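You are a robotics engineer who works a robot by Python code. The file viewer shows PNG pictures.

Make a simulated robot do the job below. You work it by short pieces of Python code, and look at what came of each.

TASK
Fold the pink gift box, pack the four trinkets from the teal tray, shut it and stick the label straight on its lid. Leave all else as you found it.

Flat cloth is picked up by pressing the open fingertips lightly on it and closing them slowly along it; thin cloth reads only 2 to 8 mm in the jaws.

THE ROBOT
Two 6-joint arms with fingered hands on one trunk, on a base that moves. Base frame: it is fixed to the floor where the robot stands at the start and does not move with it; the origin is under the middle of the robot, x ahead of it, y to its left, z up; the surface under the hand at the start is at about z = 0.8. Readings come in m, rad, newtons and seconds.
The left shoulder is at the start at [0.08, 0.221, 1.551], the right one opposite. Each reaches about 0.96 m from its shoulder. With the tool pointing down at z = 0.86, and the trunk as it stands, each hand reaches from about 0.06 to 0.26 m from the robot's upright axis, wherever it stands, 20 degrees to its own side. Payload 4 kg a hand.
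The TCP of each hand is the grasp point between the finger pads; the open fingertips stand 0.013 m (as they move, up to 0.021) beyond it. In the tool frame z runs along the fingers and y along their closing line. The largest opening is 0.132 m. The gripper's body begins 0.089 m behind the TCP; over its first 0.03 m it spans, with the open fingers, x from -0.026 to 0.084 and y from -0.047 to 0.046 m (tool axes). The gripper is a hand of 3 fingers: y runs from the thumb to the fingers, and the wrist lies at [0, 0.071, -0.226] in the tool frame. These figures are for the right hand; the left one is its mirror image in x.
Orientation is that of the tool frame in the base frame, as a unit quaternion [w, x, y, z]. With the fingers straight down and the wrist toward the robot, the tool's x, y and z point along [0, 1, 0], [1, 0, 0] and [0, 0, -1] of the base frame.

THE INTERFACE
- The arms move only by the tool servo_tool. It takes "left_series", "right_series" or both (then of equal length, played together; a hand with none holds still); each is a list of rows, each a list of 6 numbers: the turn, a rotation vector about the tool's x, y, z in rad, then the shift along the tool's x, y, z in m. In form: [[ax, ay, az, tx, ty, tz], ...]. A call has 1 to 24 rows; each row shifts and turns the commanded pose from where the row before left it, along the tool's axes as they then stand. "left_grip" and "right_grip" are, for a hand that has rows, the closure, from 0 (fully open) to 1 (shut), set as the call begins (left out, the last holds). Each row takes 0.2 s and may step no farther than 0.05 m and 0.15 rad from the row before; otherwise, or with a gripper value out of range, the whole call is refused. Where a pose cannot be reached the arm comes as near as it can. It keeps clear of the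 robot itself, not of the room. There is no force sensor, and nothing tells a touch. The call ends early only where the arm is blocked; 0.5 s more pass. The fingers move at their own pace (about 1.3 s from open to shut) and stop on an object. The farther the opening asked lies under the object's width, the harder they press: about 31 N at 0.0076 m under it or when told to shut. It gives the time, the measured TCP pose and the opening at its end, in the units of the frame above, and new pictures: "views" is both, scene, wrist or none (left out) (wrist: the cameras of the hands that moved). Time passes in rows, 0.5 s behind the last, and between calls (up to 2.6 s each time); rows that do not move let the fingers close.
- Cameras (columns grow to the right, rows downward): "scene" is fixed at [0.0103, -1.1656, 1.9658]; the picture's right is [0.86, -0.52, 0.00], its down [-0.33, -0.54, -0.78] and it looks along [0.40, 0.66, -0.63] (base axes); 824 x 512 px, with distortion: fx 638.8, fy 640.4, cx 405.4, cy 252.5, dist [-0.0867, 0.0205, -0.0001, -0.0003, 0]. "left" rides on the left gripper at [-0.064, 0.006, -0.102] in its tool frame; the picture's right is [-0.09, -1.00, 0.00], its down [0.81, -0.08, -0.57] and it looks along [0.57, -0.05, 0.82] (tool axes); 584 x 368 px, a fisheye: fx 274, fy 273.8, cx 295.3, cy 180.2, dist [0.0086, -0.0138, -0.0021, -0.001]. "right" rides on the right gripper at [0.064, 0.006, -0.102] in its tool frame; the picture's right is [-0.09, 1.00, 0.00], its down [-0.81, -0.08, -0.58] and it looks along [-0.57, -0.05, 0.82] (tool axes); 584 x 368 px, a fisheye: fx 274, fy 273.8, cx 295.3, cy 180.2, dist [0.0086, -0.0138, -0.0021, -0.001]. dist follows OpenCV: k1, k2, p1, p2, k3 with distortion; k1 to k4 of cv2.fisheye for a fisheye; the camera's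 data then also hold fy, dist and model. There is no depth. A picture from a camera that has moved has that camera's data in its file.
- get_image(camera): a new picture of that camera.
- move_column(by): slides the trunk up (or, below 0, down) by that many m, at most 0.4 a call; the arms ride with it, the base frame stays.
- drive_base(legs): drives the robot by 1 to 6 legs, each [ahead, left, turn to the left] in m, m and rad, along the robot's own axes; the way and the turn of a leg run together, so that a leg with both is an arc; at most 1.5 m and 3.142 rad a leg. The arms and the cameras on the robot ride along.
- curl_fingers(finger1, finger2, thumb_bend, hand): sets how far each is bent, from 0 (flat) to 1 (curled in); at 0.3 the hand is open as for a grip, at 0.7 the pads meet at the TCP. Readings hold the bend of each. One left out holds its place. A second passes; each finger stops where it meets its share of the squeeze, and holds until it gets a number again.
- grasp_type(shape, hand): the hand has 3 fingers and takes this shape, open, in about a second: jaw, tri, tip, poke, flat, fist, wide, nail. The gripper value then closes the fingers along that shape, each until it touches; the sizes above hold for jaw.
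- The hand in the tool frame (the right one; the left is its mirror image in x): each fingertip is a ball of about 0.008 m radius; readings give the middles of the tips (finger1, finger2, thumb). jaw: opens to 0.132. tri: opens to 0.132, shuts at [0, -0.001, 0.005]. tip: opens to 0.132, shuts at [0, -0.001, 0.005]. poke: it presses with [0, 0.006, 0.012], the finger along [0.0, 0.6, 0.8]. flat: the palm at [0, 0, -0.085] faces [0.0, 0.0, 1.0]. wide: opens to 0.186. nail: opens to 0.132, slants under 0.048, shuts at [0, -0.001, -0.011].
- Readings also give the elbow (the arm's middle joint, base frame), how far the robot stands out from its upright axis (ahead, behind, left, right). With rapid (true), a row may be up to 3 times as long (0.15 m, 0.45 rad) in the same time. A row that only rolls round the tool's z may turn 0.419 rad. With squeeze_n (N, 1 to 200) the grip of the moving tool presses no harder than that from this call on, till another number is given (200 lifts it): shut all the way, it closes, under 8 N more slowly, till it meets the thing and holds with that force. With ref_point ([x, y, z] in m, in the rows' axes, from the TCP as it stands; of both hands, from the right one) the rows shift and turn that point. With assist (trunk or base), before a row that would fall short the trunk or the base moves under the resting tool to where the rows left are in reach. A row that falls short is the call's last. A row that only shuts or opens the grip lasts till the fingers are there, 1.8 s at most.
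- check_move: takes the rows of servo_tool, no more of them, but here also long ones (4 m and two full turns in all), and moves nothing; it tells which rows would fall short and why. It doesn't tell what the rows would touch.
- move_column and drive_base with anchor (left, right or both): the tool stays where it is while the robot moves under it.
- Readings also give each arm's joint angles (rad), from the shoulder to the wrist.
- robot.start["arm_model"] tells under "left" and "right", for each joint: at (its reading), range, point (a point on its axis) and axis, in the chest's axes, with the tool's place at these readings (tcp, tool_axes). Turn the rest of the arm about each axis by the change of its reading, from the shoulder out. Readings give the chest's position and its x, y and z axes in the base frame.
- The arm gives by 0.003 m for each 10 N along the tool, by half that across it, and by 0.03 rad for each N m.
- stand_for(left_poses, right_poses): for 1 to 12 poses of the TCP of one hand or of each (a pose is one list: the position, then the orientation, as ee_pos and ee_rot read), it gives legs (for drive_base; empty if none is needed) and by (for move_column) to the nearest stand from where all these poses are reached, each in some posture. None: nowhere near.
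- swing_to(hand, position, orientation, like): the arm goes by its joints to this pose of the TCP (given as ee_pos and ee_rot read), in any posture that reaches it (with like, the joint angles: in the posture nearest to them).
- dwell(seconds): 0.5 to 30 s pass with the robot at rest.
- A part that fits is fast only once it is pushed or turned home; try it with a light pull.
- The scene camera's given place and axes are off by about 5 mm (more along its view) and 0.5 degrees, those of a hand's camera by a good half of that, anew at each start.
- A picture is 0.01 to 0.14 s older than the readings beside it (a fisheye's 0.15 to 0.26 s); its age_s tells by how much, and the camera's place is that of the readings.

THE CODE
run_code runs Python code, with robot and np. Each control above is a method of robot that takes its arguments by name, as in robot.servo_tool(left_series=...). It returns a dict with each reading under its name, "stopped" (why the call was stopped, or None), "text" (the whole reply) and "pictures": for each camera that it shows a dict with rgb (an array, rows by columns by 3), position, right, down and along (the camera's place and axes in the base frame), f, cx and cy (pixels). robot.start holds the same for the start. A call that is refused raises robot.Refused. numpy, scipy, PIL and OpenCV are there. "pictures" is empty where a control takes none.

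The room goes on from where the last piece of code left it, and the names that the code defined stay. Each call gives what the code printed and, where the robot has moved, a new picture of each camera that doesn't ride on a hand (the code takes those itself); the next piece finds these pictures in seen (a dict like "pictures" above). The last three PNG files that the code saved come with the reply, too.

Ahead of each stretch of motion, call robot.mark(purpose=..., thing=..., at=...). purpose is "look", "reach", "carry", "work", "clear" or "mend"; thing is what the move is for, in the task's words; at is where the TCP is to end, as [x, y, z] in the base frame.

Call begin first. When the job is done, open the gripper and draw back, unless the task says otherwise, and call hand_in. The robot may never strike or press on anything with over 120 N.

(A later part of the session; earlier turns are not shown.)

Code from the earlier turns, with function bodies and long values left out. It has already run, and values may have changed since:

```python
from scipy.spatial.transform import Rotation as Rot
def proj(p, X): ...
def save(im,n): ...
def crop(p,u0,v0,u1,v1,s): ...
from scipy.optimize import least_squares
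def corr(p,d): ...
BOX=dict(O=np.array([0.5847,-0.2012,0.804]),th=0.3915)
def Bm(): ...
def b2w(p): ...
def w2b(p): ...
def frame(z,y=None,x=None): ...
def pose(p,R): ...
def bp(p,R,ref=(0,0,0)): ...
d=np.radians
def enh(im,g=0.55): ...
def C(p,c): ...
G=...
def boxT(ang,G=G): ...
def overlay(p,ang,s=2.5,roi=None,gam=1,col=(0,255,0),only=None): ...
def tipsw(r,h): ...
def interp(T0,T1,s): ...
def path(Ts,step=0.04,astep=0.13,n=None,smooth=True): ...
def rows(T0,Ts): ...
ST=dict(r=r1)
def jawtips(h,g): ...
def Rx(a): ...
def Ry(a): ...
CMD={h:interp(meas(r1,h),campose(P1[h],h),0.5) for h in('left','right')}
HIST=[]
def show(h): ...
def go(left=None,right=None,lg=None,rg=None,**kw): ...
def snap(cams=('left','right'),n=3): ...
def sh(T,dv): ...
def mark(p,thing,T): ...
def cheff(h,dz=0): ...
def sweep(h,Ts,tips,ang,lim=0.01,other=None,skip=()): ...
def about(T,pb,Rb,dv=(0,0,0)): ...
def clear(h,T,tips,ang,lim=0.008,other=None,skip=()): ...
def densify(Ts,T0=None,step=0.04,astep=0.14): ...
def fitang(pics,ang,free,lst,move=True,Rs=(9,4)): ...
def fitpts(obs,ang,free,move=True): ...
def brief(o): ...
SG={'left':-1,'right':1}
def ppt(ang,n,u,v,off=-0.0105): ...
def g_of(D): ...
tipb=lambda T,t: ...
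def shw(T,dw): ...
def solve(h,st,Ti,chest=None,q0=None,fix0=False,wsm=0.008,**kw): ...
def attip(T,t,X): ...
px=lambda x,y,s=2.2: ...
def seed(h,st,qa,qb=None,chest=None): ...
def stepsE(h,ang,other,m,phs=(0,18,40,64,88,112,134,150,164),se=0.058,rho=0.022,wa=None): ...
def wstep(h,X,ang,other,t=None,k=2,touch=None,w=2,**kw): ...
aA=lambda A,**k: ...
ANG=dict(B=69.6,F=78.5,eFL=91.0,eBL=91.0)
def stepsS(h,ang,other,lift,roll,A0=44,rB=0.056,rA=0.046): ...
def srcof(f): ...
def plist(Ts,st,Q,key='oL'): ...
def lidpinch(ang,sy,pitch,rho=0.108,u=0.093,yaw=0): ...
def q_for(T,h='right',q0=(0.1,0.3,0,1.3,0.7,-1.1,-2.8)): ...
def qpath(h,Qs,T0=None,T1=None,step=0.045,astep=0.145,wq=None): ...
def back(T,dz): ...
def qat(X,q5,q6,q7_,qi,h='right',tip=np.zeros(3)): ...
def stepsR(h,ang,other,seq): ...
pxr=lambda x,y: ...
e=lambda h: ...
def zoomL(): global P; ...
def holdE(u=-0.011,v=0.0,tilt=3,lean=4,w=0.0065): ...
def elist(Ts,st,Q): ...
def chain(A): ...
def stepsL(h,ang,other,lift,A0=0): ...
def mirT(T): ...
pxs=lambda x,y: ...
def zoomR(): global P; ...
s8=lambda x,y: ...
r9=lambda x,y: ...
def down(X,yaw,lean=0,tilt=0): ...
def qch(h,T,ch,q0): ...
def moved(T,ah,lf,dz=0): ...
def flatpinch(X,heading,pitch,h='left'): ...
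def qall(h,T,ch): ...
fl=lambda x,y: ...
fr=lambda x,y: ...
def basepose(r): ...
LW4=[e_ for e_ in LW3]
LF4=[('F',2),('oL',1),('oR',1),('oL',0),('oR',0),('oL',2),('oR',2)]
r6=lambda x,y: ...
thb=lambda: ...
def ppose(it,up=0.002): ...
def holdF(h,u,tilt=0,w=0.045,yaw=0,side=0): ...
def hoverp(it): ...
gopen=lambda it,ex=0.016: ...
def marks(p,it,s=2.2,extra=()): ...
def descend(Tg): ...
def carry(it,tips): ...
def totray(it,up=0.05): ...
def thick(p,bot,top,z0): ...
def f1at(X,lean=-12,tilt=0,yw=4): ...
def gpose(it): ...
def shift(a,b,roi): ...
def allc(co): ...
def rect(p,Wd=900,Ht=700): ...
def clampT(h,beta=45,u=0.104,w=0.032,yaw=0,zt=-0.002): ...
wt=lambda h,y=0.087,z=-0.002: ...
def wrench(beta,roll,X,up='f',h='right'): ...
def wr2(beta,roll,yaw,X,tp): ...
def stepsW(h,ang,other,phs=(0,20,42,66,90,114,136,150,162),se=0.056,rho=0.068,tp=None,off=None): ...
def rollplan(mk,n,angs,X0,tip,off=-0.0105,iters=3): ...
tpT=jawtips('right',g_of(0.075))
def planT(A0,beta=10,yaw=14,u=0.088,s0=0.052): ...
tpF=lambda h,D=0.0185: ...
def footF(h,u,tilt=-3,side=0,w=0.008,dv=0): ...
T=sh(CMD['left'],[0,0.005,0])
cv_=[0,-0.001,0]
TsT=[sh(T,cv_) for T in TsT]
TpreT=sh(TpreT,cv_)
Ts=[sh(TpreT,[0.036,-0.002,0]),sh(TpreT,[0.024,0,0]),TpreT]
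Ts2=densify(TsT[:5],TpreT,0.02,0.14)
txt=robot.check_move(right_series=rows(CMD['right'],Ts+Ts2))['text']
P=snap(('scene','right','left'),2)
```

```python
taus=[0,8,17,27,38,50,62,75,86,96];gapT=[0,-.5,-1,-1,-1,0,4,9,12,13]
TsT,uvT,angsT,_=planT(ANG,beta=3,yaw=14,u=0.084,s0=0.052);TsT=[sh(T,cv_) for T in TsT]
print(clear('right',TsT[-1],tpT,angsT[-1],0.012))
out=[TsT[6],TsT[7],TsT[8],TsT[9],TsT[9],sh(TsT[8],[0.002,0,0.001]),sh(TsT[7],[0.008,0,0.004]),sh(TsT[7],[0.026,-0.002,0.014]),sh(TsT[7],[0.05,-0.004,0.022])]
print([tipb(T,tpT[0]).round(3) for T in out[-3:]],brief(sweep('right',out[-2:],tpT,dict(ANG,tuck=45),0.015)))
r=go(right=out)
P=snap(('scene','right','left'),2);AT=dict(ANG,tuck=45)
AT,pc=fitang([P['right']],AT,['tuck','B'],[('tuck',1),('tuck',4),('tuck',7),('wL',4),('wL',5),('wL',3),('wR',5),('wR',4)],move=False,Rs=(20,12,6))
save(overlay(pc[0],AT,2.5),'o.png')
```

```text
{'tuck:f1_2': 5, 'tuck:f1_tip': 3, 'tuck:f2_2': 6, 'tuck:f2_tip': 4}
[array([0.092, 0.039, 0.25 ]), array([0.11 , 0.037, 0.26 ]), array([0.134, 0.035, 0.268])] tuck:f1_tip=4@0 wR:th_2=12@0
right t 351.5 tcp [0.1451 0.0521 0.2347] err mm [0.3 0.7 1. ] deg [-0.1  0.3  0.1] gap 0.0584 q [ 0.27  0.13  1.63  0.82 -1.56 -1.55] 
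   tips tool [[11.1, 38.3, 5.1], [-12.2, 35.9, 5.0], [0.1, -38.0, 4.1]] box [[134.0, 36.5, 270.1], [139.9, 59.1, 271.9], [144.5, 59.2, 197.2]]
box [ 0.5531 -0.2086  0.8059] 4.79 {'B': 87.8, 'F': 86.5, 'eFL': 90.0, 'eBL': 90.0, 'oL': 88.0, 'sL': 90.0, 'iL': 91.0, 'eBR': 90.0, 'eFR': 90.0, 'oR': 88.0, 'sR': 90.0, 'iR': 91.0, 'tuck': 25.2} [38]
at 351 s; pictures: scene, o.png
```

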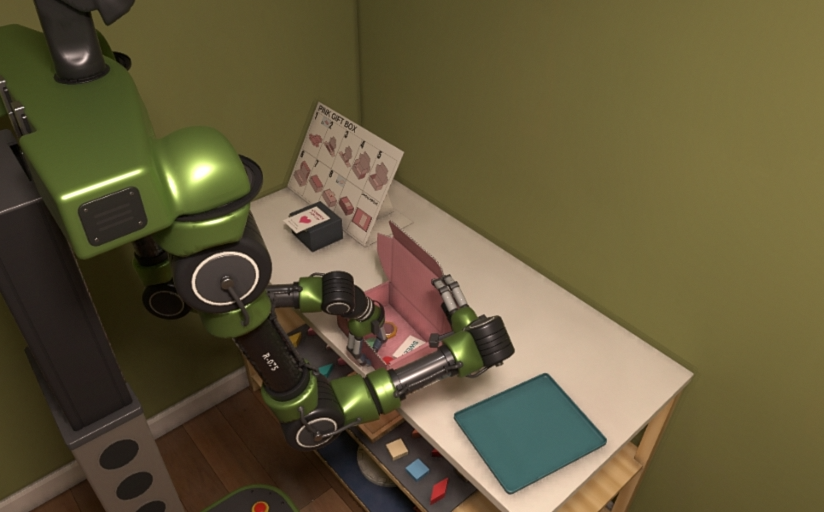

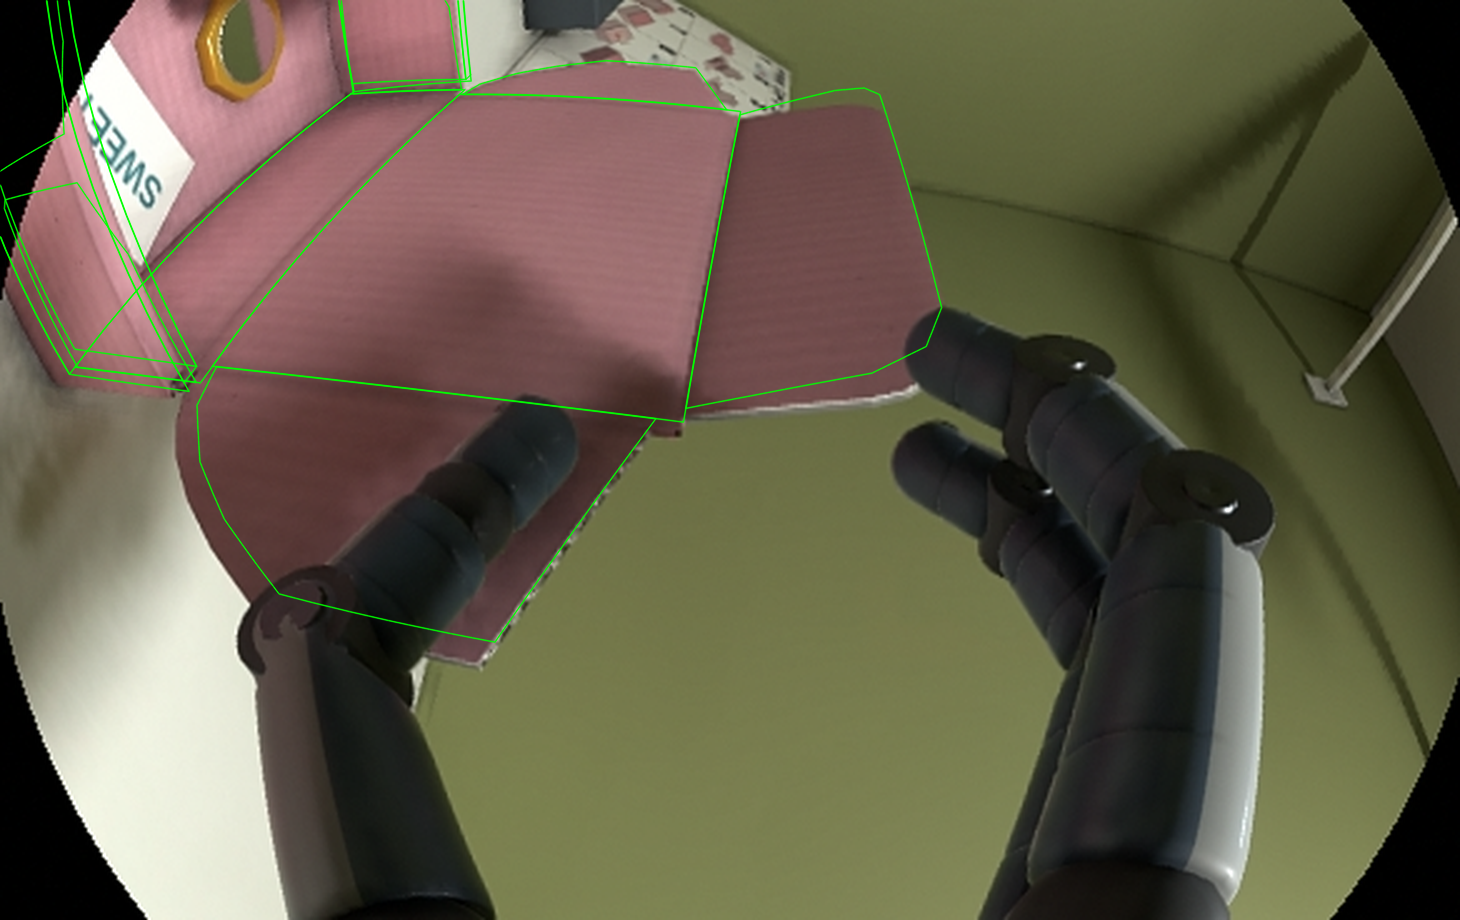

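```python
pr=P['right'];save(overlay(pr,dict(ANG,tuck=18),2.5),'o.png')
for t in(14,18,22): print(t,(proj(pr,b2w(np.array([ppt(dict(ANG,tuck=t),'tuck',u,v,0) for u,v in((-G['at']+.012,G['tk']),(G['at'],G['tk']-.02),(G['at'],.3),(-G['at'],.3))])))*2.5).round().tolist())
for h in('left','right'):
    tp=jawtips(h,g_of(0.058));fm=(tp[0]+tp[1])/2
    for phi,tau,lam,s in((0,20,-20,.055),(0,20,-10,.055),(0,20,0,.055),(0,60,-10,.05),(0,105,-10,.043),(0,105,0,.043),(40,105,0,.04),(72,105,33,.04)):
        a=dict(ANG,lid=phi,tuck=tau,wL=88,wR=88);T=bp(ppt(a,'tuck',0.0,0.3+s),Rx(lam)@frame([0,0,-1],y=[0,-1,0]),fm)
        print(h,phi,tau,lam,[qch(h,T,cheff(h,dz),[-0.4,0,1.9,-0.2,-1.6,-2.7])[0].round(2) for dz in(0,0.1)],brief(clear(h,T,tp,a,0.012)))
```

```text
14 [[886.0, 97.0], [886.0, 379.0], [691.0, 390.0], [742.0, 99.0]]
18 [[885.0, 88.0], [885.0, 369.0], [691.0, 390.0], [742.0, 99.0]]
22 [[883.0, 78.0], [884.0, 358.0], [691.0, 390.0], [742.0, 99.0]]
left 0 20 -20 [array([-0.35,  0.71,  1.34, -0.1 , -1.7 , -2.87]), array([-0.35,  0.64,  1.16, -0.1 , -1.45, -2.84])] tuck:f1_tip=2@None
left 0 20 -10 [array([-0.37,  0.61,  1.52, -0.15, -1.62, -2.86]), array([-0.37,  0.52,  1.37, -0.16, -1.38, -2.83])] tuck:f1_2=2@None
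left 0 20 0 [array([-0.4 ,  0.51,  1.68, -0.22, -1.52, -2.85]), array([-0.4 ,  0.41,  1.53, -0.23, -1.27, -2.8 ])] tuck:f1_2=0@None
left 0 60 -10 [array([-0.39,  0.52,  1.62, -0.16, -1.62, -2.85]), array([-0.39,  0.43,  1.45, -0.17, -1.37, -2.81])] tuck:f1_tip=3@None
left 0 105 -10 [array([-0.4 ,  0.46,  1.59, -0.16, -1.55, -2.83]), array([-0.4 ,  0.4 ,  1.4 , -0.17, -1.29, -2.79])] lid:th_tip=5@None tuck:f1_tip=3@None
left 0 105 0 [array([-0.42,  0.37,  1.74, -0.23, -1.43, -2.81]), array([-0.43,  0.29,  1.54, -0.25, -1.17, -2.74])] lid:th_tip=6@None tuck:f1_tip=3@None
left 40 105 0 [array([-0.5 ,  0.12,  1.9 , -0.29, -1.37, -2.72]), array([-0.5 ,  0.07,  1.66, -0.32, -1.09, -2.63])] lid:th_tip=-4@None tuck:f1_tip=2@None
left 72 105 33 [array([-0.73, -0.26,  1.87, -1.09, -0.74, -1.95]), array([-0.73, -0.2 ,  1.52, -1.42, -0.65, -1.52])] F:f1_2=4@None lid:th_tip=-3@None tuck:f1_tip=3@None
right 0 20 -20 [array([-0.39,  0.74,  1.26, -0.14, -1.68, -2.73]), array([-0.4 ,  0.68,  1.07, -0.15, -1.43, -2.7 ])] tuck:f1_tip=2@None
right 0 20 -10 [array([-0.43,  0.64,  1.45, -0.23, -1.61, -2.73]), array([-0.43,  0.56,  1.28, -0.23, -1.37, -2.67])] tuck:f1_2=2@None
right 0 20 0 [array([-0.46,  0.55,  1.6 , -0.32, -1.52, -2.72]), array([-0.46,  0.46,  1.44, -0.33, -1.28, -2.64])] tuck:f1_2=0@None
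right 0 60 -10 [array([-0.45,  0.55,  1.54, -0.24, -1.62, -2.71]), array([-0.45,  0.47,  1.36, -0.24, -1.37, -2.65])] tuck:f1_tip=3@None
right 0 105 -10 [array([-0.46,  0.5 ,  1.51, -0.24, -1.55, -2.69]), array([-0.46,  0.45,  1.31, -0.25, -1.29, -2.62])] lid:th_tip=5@None tuck:f1_tip=3@None
right 0 105 0 [array([-0.5 ,  0.41,  1.65, -0.34, -1.44, -2.66]), array([-0.5 ,  0.34,  1.45, -0.36, -1.2 , -2.56])] lid:th_tip=6@None tuck:f1_tip=3@None
right 40 105 0 [array([-0.6 ,  0.18,  1.8 , -0.4 , -1.4 , -2.54]), array([-0.6 ,  0.14,  1.56, -0.44, -1.14, -2.42])] lid:th_tip=-4@None tuck:f1_tip=2@None
right 72 105 33 [array([-0.87, -0.14,  1.75, -1.18, -0.97, -1.83]), array([-0.87, -0.08,  1.39, -1.39, -0.88, -1.47])] F:f1_2=4@None lid:th_tip=-3@None tuck:f1_tip=3@None
at 351 s; pictures: o.png
```

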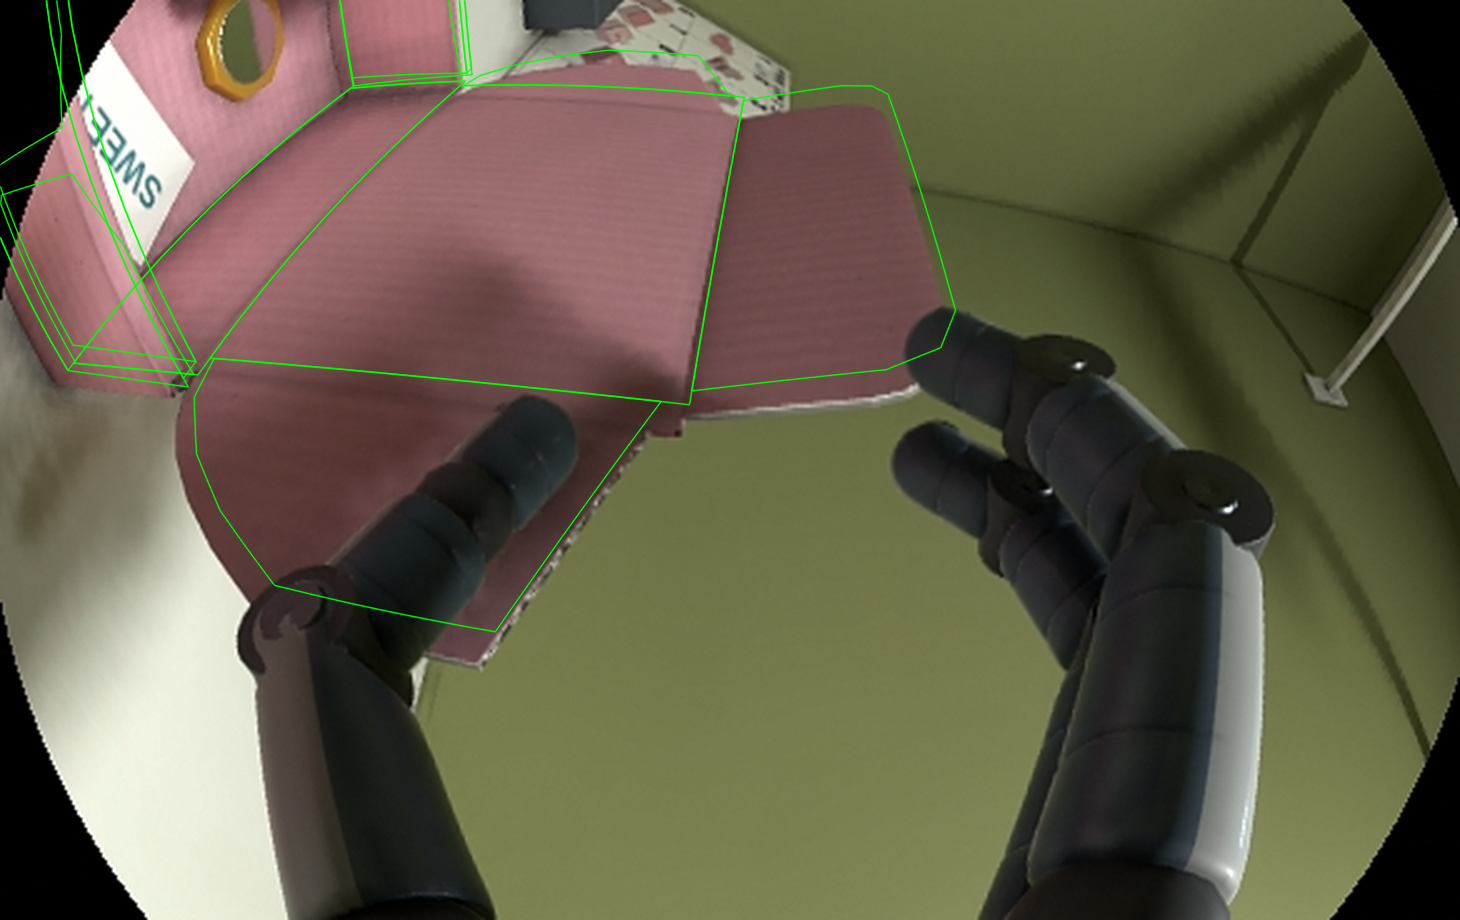

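```python
BOXs=dict(O=BOX['O'].copy(),th=BOX['th'])
f=lambda u,v:np.array([(u+.5)/2.5-.5,(v+.5)/2.5-.5])
obs=[(pr,'lid',(0.107,0.30),f(681,432)),(pr,'tuck',(G['at'],0.30),f(686,415)),(pr,'lid',(-0.107,0.30),f(739,115)),(pr,'wR',(G['we'],.2695),f(481,660)),(pr,'wL',(-G['we'],.2695),f(696,69)),
     (pr,'tuck',(-G['at']+.012,G['tk']-.002),f(878,108)),(pr,'tuck',(G['at'],G['tk']-.02),f(880,396)),(pr,'base',(-0.1095,G['b']),f(352,93)),(pr,'lid',(-0.107,0.1515),f(458,93)),(pr,'oR',(G['s1'],G['b']),f(172,393))]
A1=fitpts(obs,dict(ANG,tuck=18),['tuck','lid'],move=True)
A2,pc=fitang([P['right'],P['left'],P['scene']],A1,['tuck','lid'],LW4+LF4,move=True,Rs=(6,4))
save(np.hstack([overlay(pc[1],A2,1.65,gam=.8),overlay(pc[0],A2,1.65)]),'o.png');save(overlay(pc[2],A2,5,(310,200,510,400)),'s.png')
show('left')
```

```text
box [ 0.5521 -0.2128  0.8059] 3.5 {'B': 88.9, 'F': 86.5, 'eFL': 90.0, 'eBL': 90.0, 'oL': 88.0, 'sL': 90.0, 'iL': 91.0, 'eBR': 90.0, 'eFR': 90.0, 'oR': 88.0, 'sR': 90.0, 'iR': 91.0, 'tuck': 20.5, 'lid': -2.6} res [1.5 0.8 0.9 2.3 0.7 0.5 1.5 4.6 1.2 0.8]
box [ 0.5516 -0.2136  0.8059] 3.17 {'B': 88.9, 'F': 86.5, 'eFL': 90.0, 'eBL': 90.0, 'oL': 88.0, 'sL': 90.0, 'iL': 91.0, 'eBR': 90.0, 'eFR': 90.0, 'oR': 88.0, 'sR': 90.0, 'iR': 91.0, 'tuck': 20.8, 'lid': -3.1} [86, 1, 95]
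left t 351.5 tcp [ 0.0257 -0.0698  0.0103] err mm [2.8 1.  5.8] deg [ 0.5 -0.5 -0.1] gap 0.0017 q [-0.59 -0.    1.57 -0.33 -0.98 -2.48] 
   tips tool [[-12.3, 5.9, 3.7], [12.0, 7.5, 3.4], [-0.1, -6.8, 2.0]] box [[13.8, -76.1, 6.1], [38.0, -77.1, 8.0], [25.6, -63.1, 8.0]]
at 351 s; pictures: o.png, s.png
```

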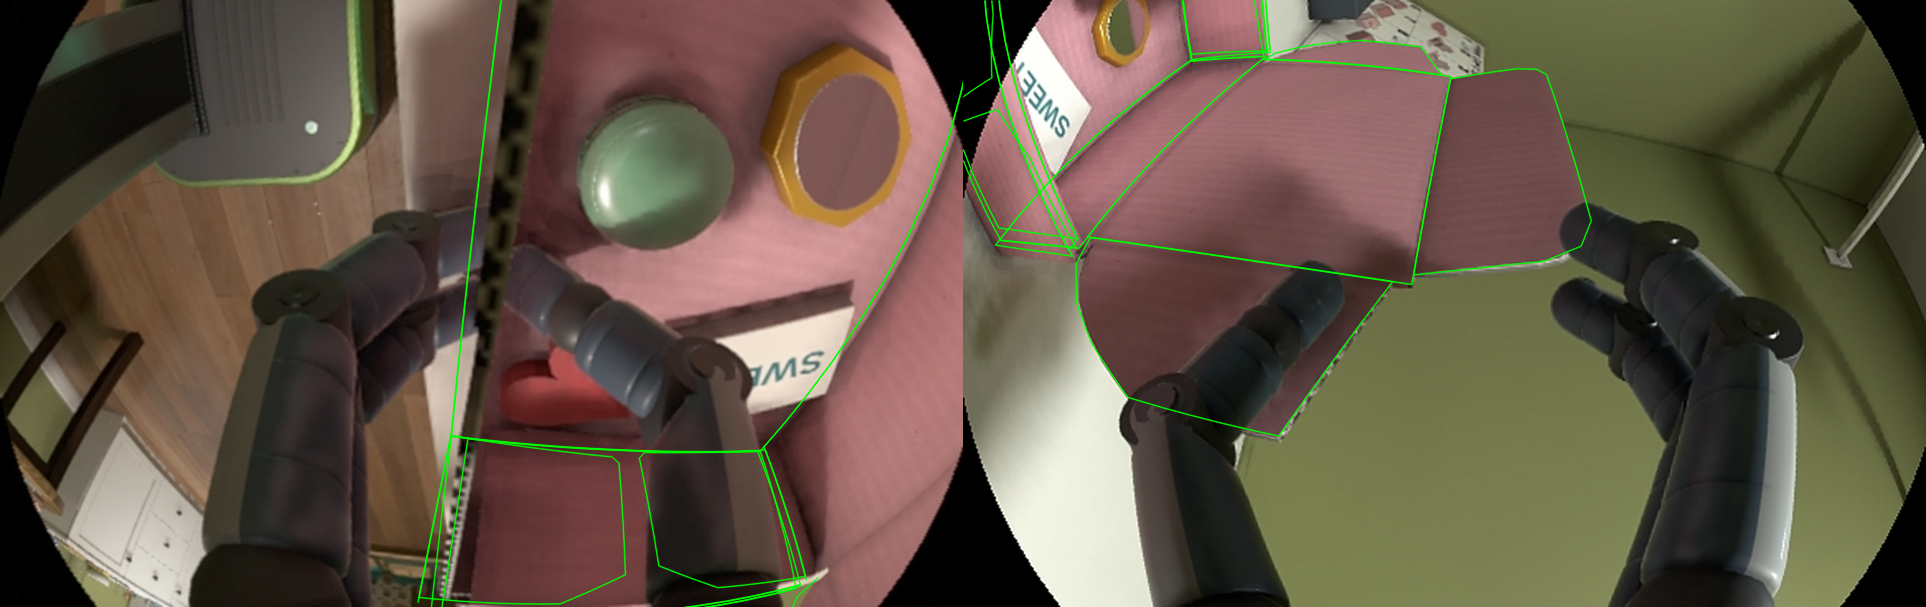

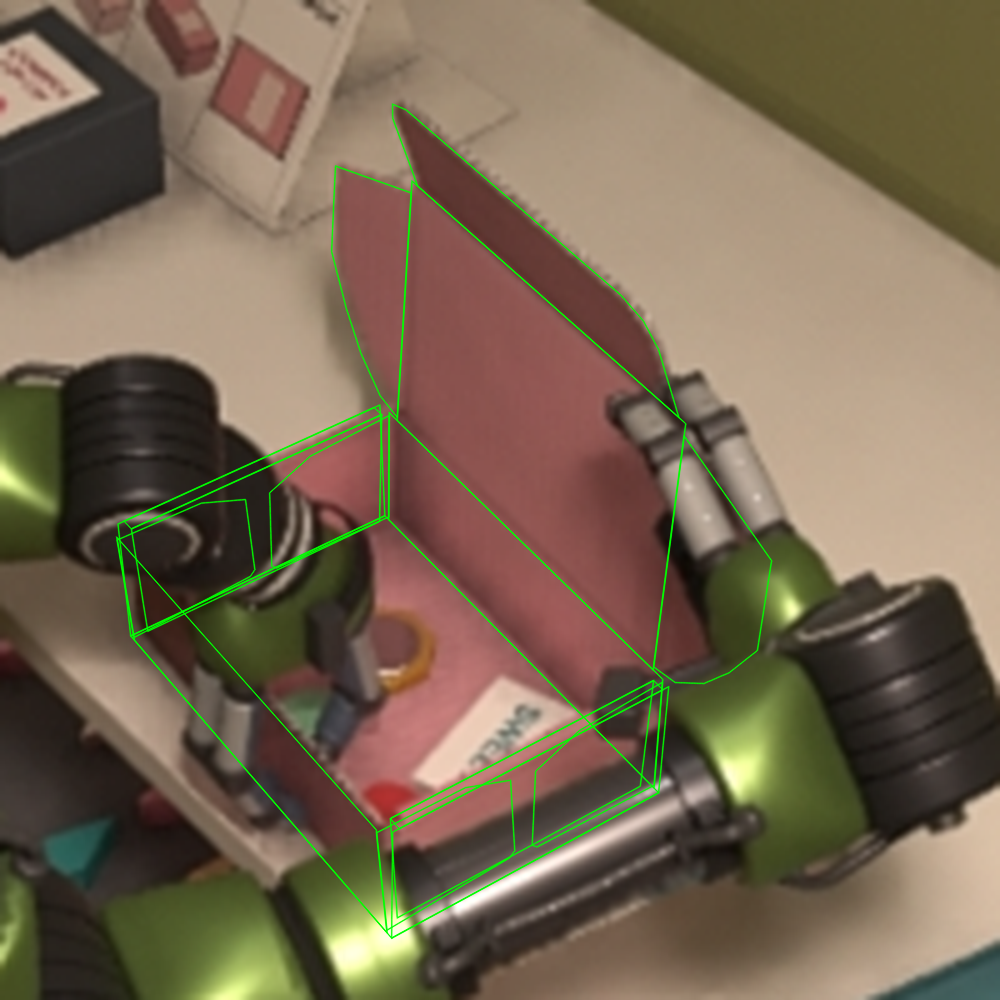

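```python
def fitheld(obs,ang,free,piv,B0,wv=0.0012):
    ang=dict(ang);a0_=dict(ang);BOX.update(O=B0['O'].copy(),th=B0['th']);Pw=b2w(piv)
    def rs(x):
        BOX['th']=B0['th']+x[2];BOX['O']=Pw-Bm()@(np.array(piv)-[x[0],x[1],0])
        ang.update({k:a0_.get(k,0)+x[3+j] for j,k in enumerate(free)});Tn=boxT(ang)[1]
        return np.r_[np.concatenate([proj(p,b2w((Tn[n]@np.r_[q,0,1])[:3]))-px for p,n,q,px in obs])/1.5,x[0]/0.003,x[1]/wv,x[3:]/100]
    so=least_squares(rs,np.zeros(3+len(free)),x_scale='jac');rs(so.x)
    print('box',BOX['O'],round(np.degrees(BOX['th']),2),(so.x[:2]*1000).round(1),{k:round(float(ang[k]),1) for k in free},'res',(1.5*np.hypot(*so.fun[:2*len(obs)].reshape(-1,2).T)).round(1))
    return ang
A1=fitheld(obs,dict(ANG,tuck=18,F=89),['tuck','lid'],[0.026,-0.078,0],BOXs)
H0=HIST[-4];print([h[0]['t'] for h in HIST[-5:]])
pl0=C(HIST[-4][1]['left'],'left');pl=P['left']
save(np.hstack([enh(crop(pl0,260,0,584,368,2.8),.7),enh(crop(pl,260,0,584,368,2.8),.7)]),'m.png')
save(np.hstack([overlay(pl,A1,1.65,gam=.8),overlay(pr,A1,1.65)]),'o.png')
```

```text
box [ 0.5529 -0.2125  0.8059] 3.48 [ 2.1 -1. ] {'tuck': 20.3, 'lid': -2.4} res [1.7 0.8 0.9 2.6 0.9 0.5 1.4 4.6 0.9 0.7]
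[342.1, 345.3, 346.5, 348.3, 351.5]
at 351 s; pictures: m.png, o.png
```

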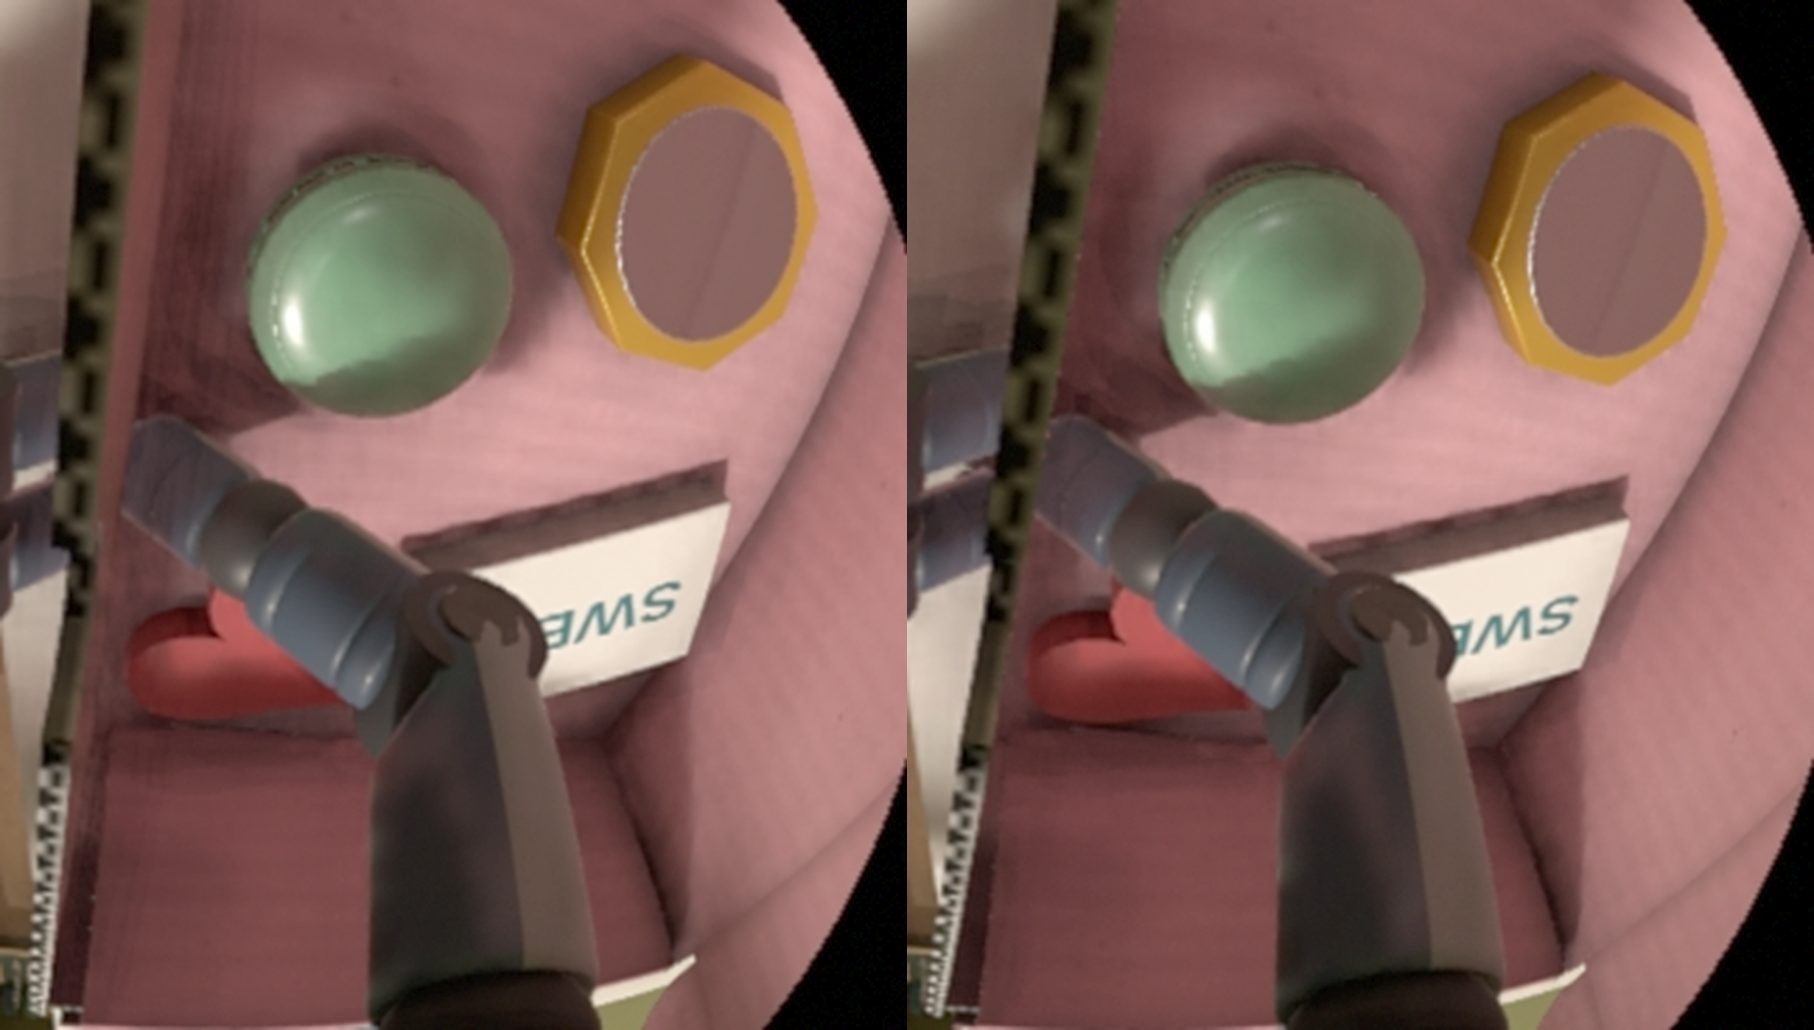

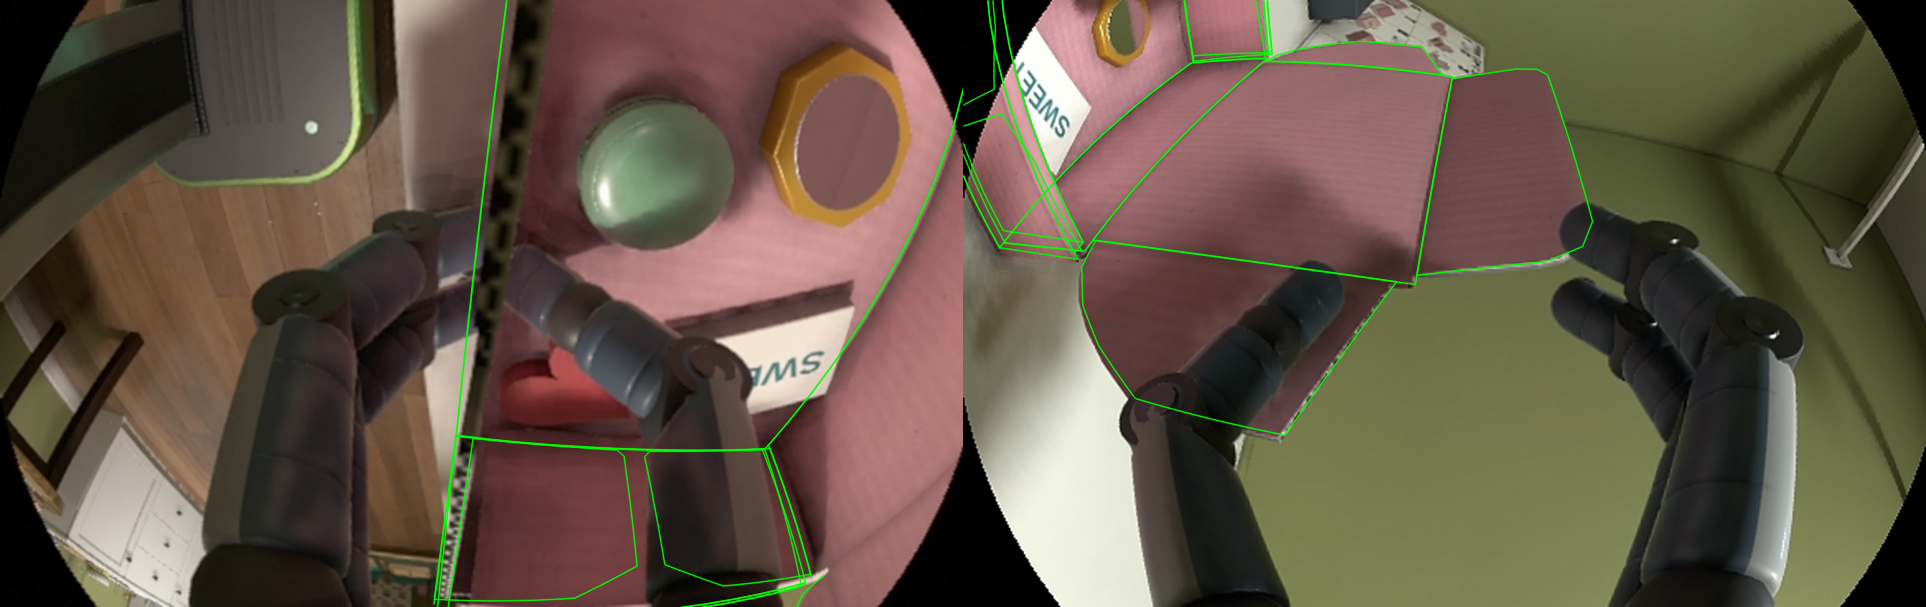

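```python
ANG.update(tuck=20.5,lid=-2.4,F=89)
def planW(h,A0,oth,phs=(0,10,22,40,60,80,100,120,138,152,162,169),s0=0.058,rho=0.069,qa=None,qb=None,lids=None):
    s=SG[h];n='w'+h[0].upper();t=jawtips(h,0)
    k=[0,3,5,7,9,len(phs)-1];off=[(-0.008*d(phs[i])*0.95,0) for i in k]
    st=stepsW(h,A0,oth,[phs[i] for i in k],s0,rho,off=off)
    Ti=seed(h,st,qa,qb);Ts,Q=solve(h,st,Ti,q0=np.insert(np.array(qa),2,0))
    from scipy.spatial.transform import Slerp
    sl=Slerp([phs[i] for i in k],Rot.from_matrix([T[:3,:3] for T in Ts]))
    angs=[dict(A0,**{n:p}) for p in phs]
    if lids is not None:
        for a,l in zip(angs,lids): a['lid']=l
    mk=lambda i,X:attip(pose(np.zeros(3),sl(phs[i]).as_matrix()),t[2],X)
    Ts,uv=rollplan(mk,n,angs,(s*(G['al']+s0),0.1515+rho),t[2])
    return Ts,uv,angs,Q
Xth=w2b(tipsw(ST['r'],'left'))[2]
TLh=about(CMD['left'],Xth,Ry(3)@Rx(-4),[0,0,-0.004]);oth=('left',TLh,tpF('left'))
TsW,uvW,angsW,QW=planW('right',ANG,oth,qa=[0.25,0.33,1.38,0.77,-1.57,-2.55],qb=[0.08,0.15,1.5,0.95,-1.3,-2.45])
to=jawtips('right',0);q=QW[0]
for T,a,uv in zip(TsW,angsW,uvW):
    q,_=q_for(T,'right',q);print(a['wR'],uv.round(4),q.round(2),brief(clear('right',T,to,a,0.02,oth)))
Tpre=sh(TsW[0],[0.002,0.007,0]);T0=CMD['right']
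Wa=attip(interp(T0,Tpre,0.35),to[2],[0.192,0.060,0.165]);Wb=attip(interp(T0,Tpre,0.75),to[2],[0.203,0.088,0.152]);Wc=attip(interp(T0,Tpre,0.95),to[2],[0.190,0.104,0.146])
pA_=path([T0,Wa,Wb,Wc,Tpre],step=0.03,astep=0.13);fine=densify(pA_,T0,0.005,0.03)
for g in(0,0.25,0.56): print(len(pA_),g,brief(sweep('right',fine,jawtips('right',g),ANG,0.015,oth)),len(fine))
print(robot.check_move(left_series=rows(CMD['left'],[TLh]*24),right_series=rows(CMD['right'],(pA_+TsW+[TsW[-1]]*9)[:24]))['text'])
```

```text
cost 0.00000 goal err 0.0001 q end [ 0.23  0.18  1.09  1.45 -1.4  -1.64] margin 0.28 max turn 0.24
    wR:th_2=2@0
0 [0.165  0.2205] [ 0.32  0.41  1.14  0.91 -1.65 -2.22] wR:th_2=2@None
10 [0.1636 0.2202] [ 0.33  0.4   1.14  0.93 -1.67 -2.2 ] wR:th_tip=2@None
22 [0.162  0.2198] [ 0.34  0.38  1.14  0.96 -1.7  -2.18] wR:th_tip=3@None
40 [0.1595 0.2192] [ 0.34  0.36  1.14  1.   -1.72 -2.14] wR:th_tip=3@None
60 [0.1568 0.2185] [ 0.33  0.33  1.14  1.05 -1.72 -2.09] wR:th_tip=3@None
80 [0.1542 0.2179] [ 0.32  0.31  1.12  1.11 -1.71 -2.04] wR:th_tip=3@None
100 [0.1518 0.2174] [ 0.3   0.28  1.13  1.16 -1.67 -1.97] wR:th_tip=2@None
120 [0.1494 0.2172] [ 0.27  0.26  1.11  1.22 -1.62 -1.92] wR:th_tip=3@None
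138 [0.1475 0.2171] [ 0.26  0.24  1.1   1.28 -1.55 -1.84] wR:th_tip=2@None
152 [0.146  0.2173] [ 0.24  0.22  1.09  1.33 -1.5  -1.78] lid:th_2=20@None wR:th_tip=2@None
162 [0.1453 0.2177] [ 0.23  0.2   1.08  1.4  -1.44 -1.71] lid:th_tip=14@None wR:th_tip=2@None
169 [0.1447 0.2181] [ 0.22  0.18  1.08  1.46 -1.4  -1.65] lid:th_tip=10@None wR:th_tip=2@None
6 0 wR:th_2=9@0 29
6 0.25 wR:th_2=2@28 29
6 0.56 wR:th_tip=-8@28 29
every row is in reach
left fingertips at the last pose, as now bent (base frame): [[0.474, -0.23, 0.806], [0.475, -0.254, 0.806], [0.488, -0.241, 0.806]]
right fingertips at the last pose, as now bent (base frame): [[0.617, -0.336, 1.047], [0.64, -0.341, 1.04], [0.625, -0.3, 0.98]]
at 351 s; pictures: scene
```

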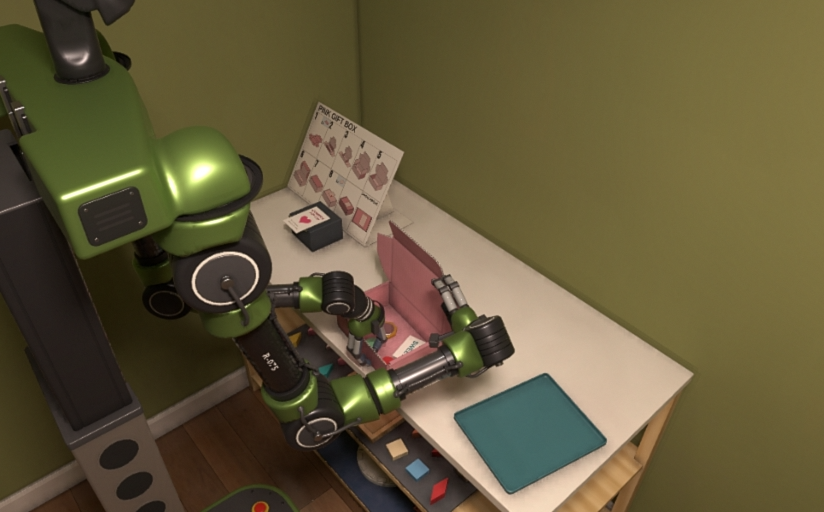

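```python
mark('reach','right wing of the lid',Tpre)
r=go(left=[interp(CMD['left'],TLh,s) for s in(0.3,0.6,1)],right=pA_,rg=0.0)
P=snap(('scene','right','left'),2);save(np.hstack([overlay(P['left'],ANG,1.65,gam=.8),overlay(P['right'],ANG,1.65)]),'o.png')
```

```text
left t 353.4 tcp [ 0.0273 -0.0698  0.0098] err mm [3.9 2.7 8.6] deg [ 0.6 -0.8 -0.3] gap 0.0024 q [-0.59  0.05  1.52 -0.32 -1.06 -2.52] 
   tips tool [[-11.8, 6.8, 3.9], [12.0, 7.5, 3.4], [-0.4, -5.6, 2.2]] box [[15.7, -77.2, 6.5], [39.5, -77.4, 7.4], [26.9, -64.5, 7.0]]
right t 353.4 tcp [0.1729 0.069  0.2117] err mm [-1.8 -0.7  1.2] deg [-0.   0.2 -0. ] gap 0.1316 q [ 0.32  0.43  1.12  0.9  -1.65 -2.22] 
   tips tool [[11.9, 74.3, 4.5], [-12.3, 73.8, 5.0], [-0.1, -75.3, 3.5]] box [[175.2, 26.3, 273.8], [169.5, 47.7, 283.5], [165.4, 100.0, 143.4]]
at 353 s; pictures: scene, o.png
```

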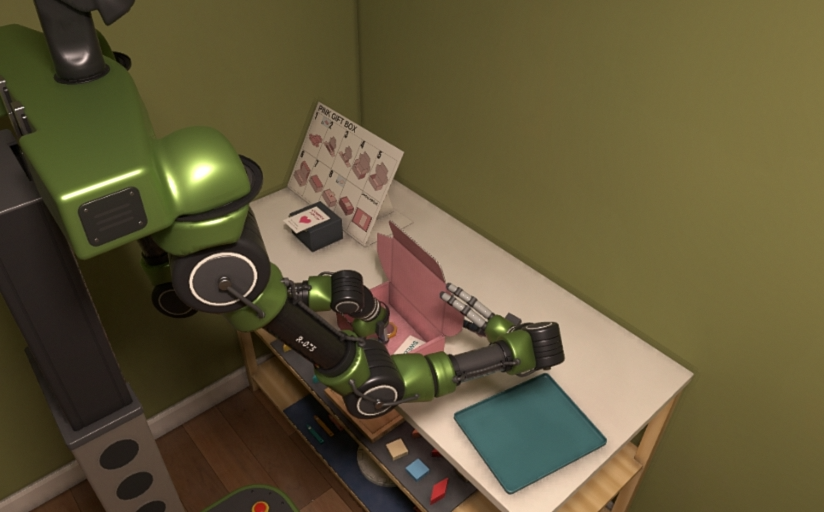

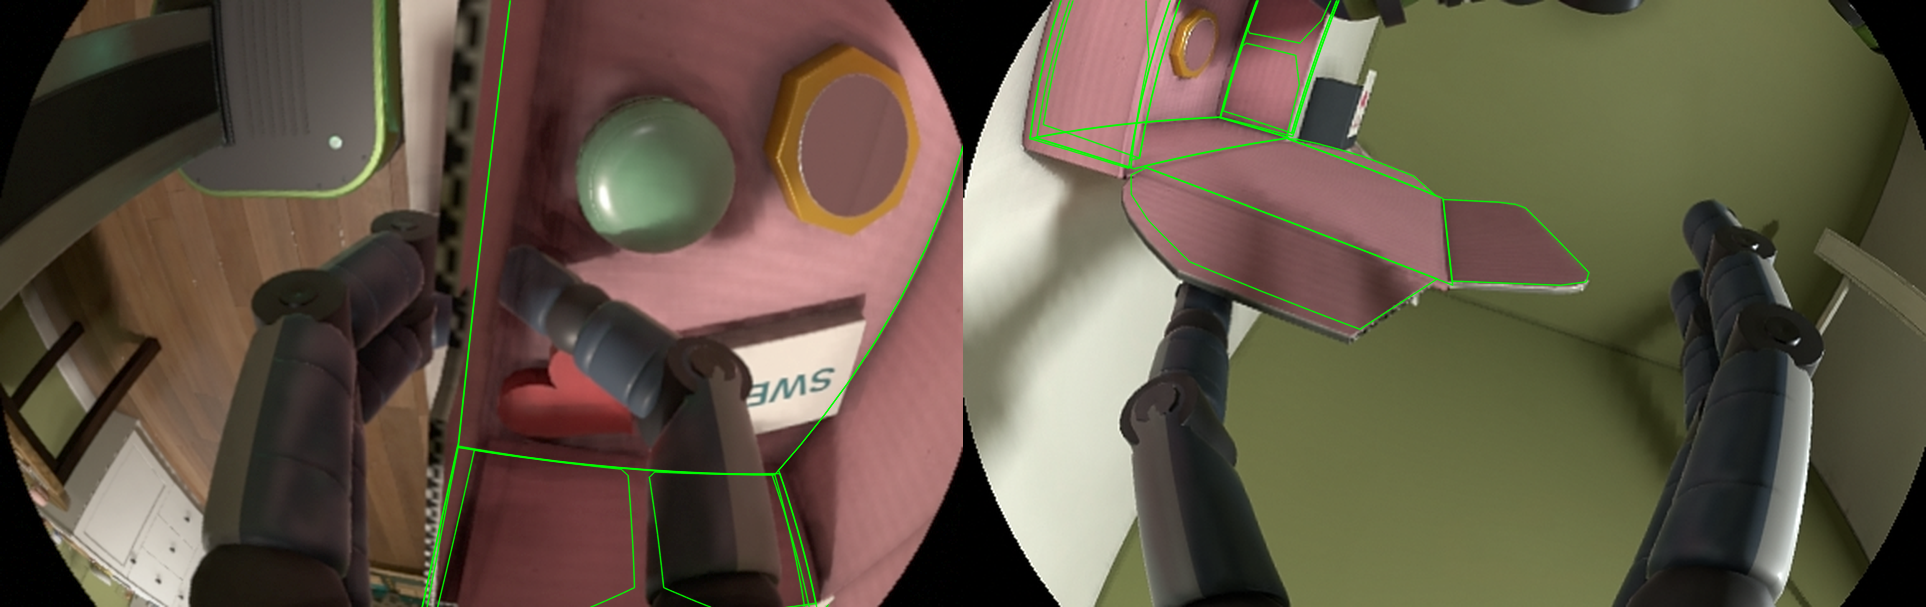

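```python
prA=pr;pr=P['right'];save(overlay(pr,ANG,5,(20,40,400,220),0.8),'o.png')
```

```text
at 353 s; pictures: o.png
```

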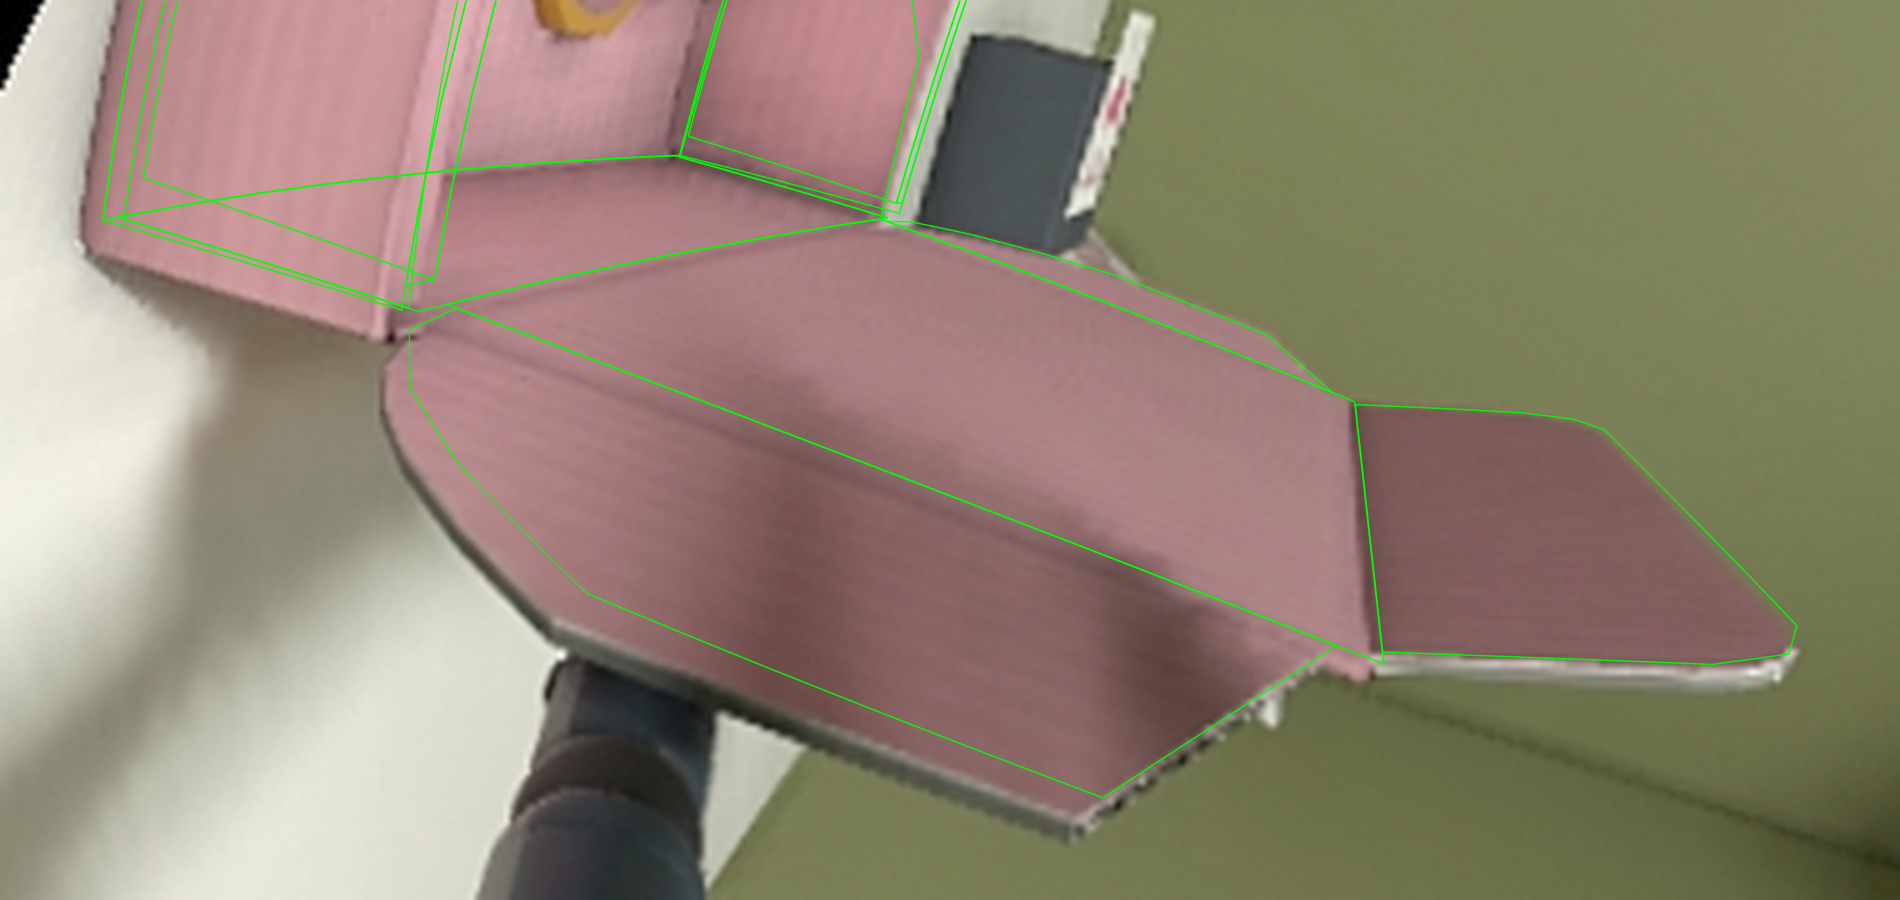

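```python
g5=lambda u,v:np.array([20+(u+.5)/5-.5,40+(v+.5)/5-.5])
obs2=[(pr,'wR',(G['we'],.2165),g5(556,620)),(pr,'wR',(G['we'],.2695),g5(1075,820)),(pr,'wR',(0.107,.293),g5(1322,667)),(pr,'lid',(0.107,.30),g5(1370,672)),(pr,'lid',(-0.107,.30),g5(1352,405)),
      (pr,'lid',(-0.107,.1515),g5(880,226)),(pr,'base',(-0.1095,G['b']),g5(668,158)),(pr,'oR',(G['s1'],G['b']),g5(388,338)),(pr,'tuck',(G['at']-.003,G['tk']-.010),g5(1770,665)),(pr,'lid',(0.107,.1515),g5(420,328))]
Bk=dict(O=BOX['O'].copy(),th=BOX['th'])
def fitp2(obsl,ang,free,dz=True,prior=(0.01,0.01,0.05),cs=(0.003,0.001)):
    ang=dict(ang);a0_=dict(ang);O0=BOX['O'].copy();t0=BOX['th'];nf=len(free)
    def rs(x):
        BOX['O']=O0+[x[0],x[1],0];BOX['th']=t0+x[2];ang.update({k:a0_.get(k,0)+x[3+j] for j,k in enumerate(free)});Tn=boxT(ang)[1];out=[];pri=list(x[:3]/prior)+list(x[3:3+nf]/30)
        for k,ob in enumerate(obsl):
            v=x[3+nf+6*k:9+nf+6*k];p=corr(ob[0][0],v);pri+=list(v[:3]/cs[0])+list(v[3:]/cs[1])
            out+=[proj(p,b2w((Tn[n]@np.r_[q[0],q[1],q[2] if len(q)>2 else 0,1])[:3]))-px for _,n,q,px in ob]
        rs.e=np.hypot(*np.array(out).T);return np.r_[np.concatenate(out)/1.0,pri]
    so=least_squares(rs,np.zeros(3+nf+6*len(obsl)),x_scale='jac',loss='soft_l1');rs(so.x)
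    print('box',BOX['O'].round(4),round(np.degrees(BOX['th']),2),'moved',((BOX['O']-O0)@Bm()*1000).round(1),{k:round(float(ang[k]),1) for k in free},'res',rs.e.round(1),'cam',(so.x[3+nf:]*1000).round(1))
    return ang
A1=fitp2([obs2,obs],ANG,['lid','tuck'])
BOX.update(O=Bk['O'].copy(),th=Bk['th']);A1=fitp2([obs2],ANG,['lid','tuck'])
save(overlay(pr,A1,5,(20,40,400,220),0.8),'o.png');show('right');show('left')
```

```text
box [ 0.5549 -0.2141  0.8059] 3.7 moved [1.7 1.9 0. ] {'lid': -1.8, 'tuck': 20.3} res [0.8 0.6 1.9 0.7 0.3 1.4 1.7 1.5 1.4 1.9 0.4 1.2 1.  0.5 0.3 1.2 0.2 4.3 0.8 0.6] cam [ 0.7 -2.7 -0.1  2.1 -0.4  0.6 -0.1  0.9 -6.5  0.7  1.2 -0.1]
box [ 0.5557 -0.2151  0.8059] 3.75 moved [2.8 2.6 0. ] {'lid': -1.5, 'tuck': 20.5} res [0.7 0.7 2.  0.7 0.5 1.5 1.8 1.5 0.9 1.6] cam [ 0.9 -2.1 -1.8  1.9  0.3  0.2]
right t 353.4 tcp [0.1704 0.0655 0.2117] err mm [-1.8 -0.7  1.2] deg [-0.   0.2 -0. ] gap 0.1316 q [ 0.32  0.43  1.12  0.9  -1.65 -2.22] 
   tips tool [[11.9, 74.3, 4.5], [-12.3, 73.8, 5.0], [-0.1, -75.3, 3.5]] box [[172.4, 22.8, 273.8], [166.8, 44.3, 283.5], [163.0, 96.6, 143.4]]
left t 353.4 tcp [ 0.0242 -0.0726  0.0098] err mm [3.9 2.7 8.6] deg [ 0.6 -0.8 -0.3] gap 0.0024 q [-0.59  0.05  1.52 -0.32 -1.06 -2.52] 
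   tips tool [[-11.8, 6.8, 3.9], [12.0, 7.5, 3.4], [-0.4, -5.6, 2.2]] box [[12.5, -80.0, 6.5], [36.3, -80.2, 7.4], [23.7, -67.3, 7.0]]
at 353 s; pictures: o.png
```

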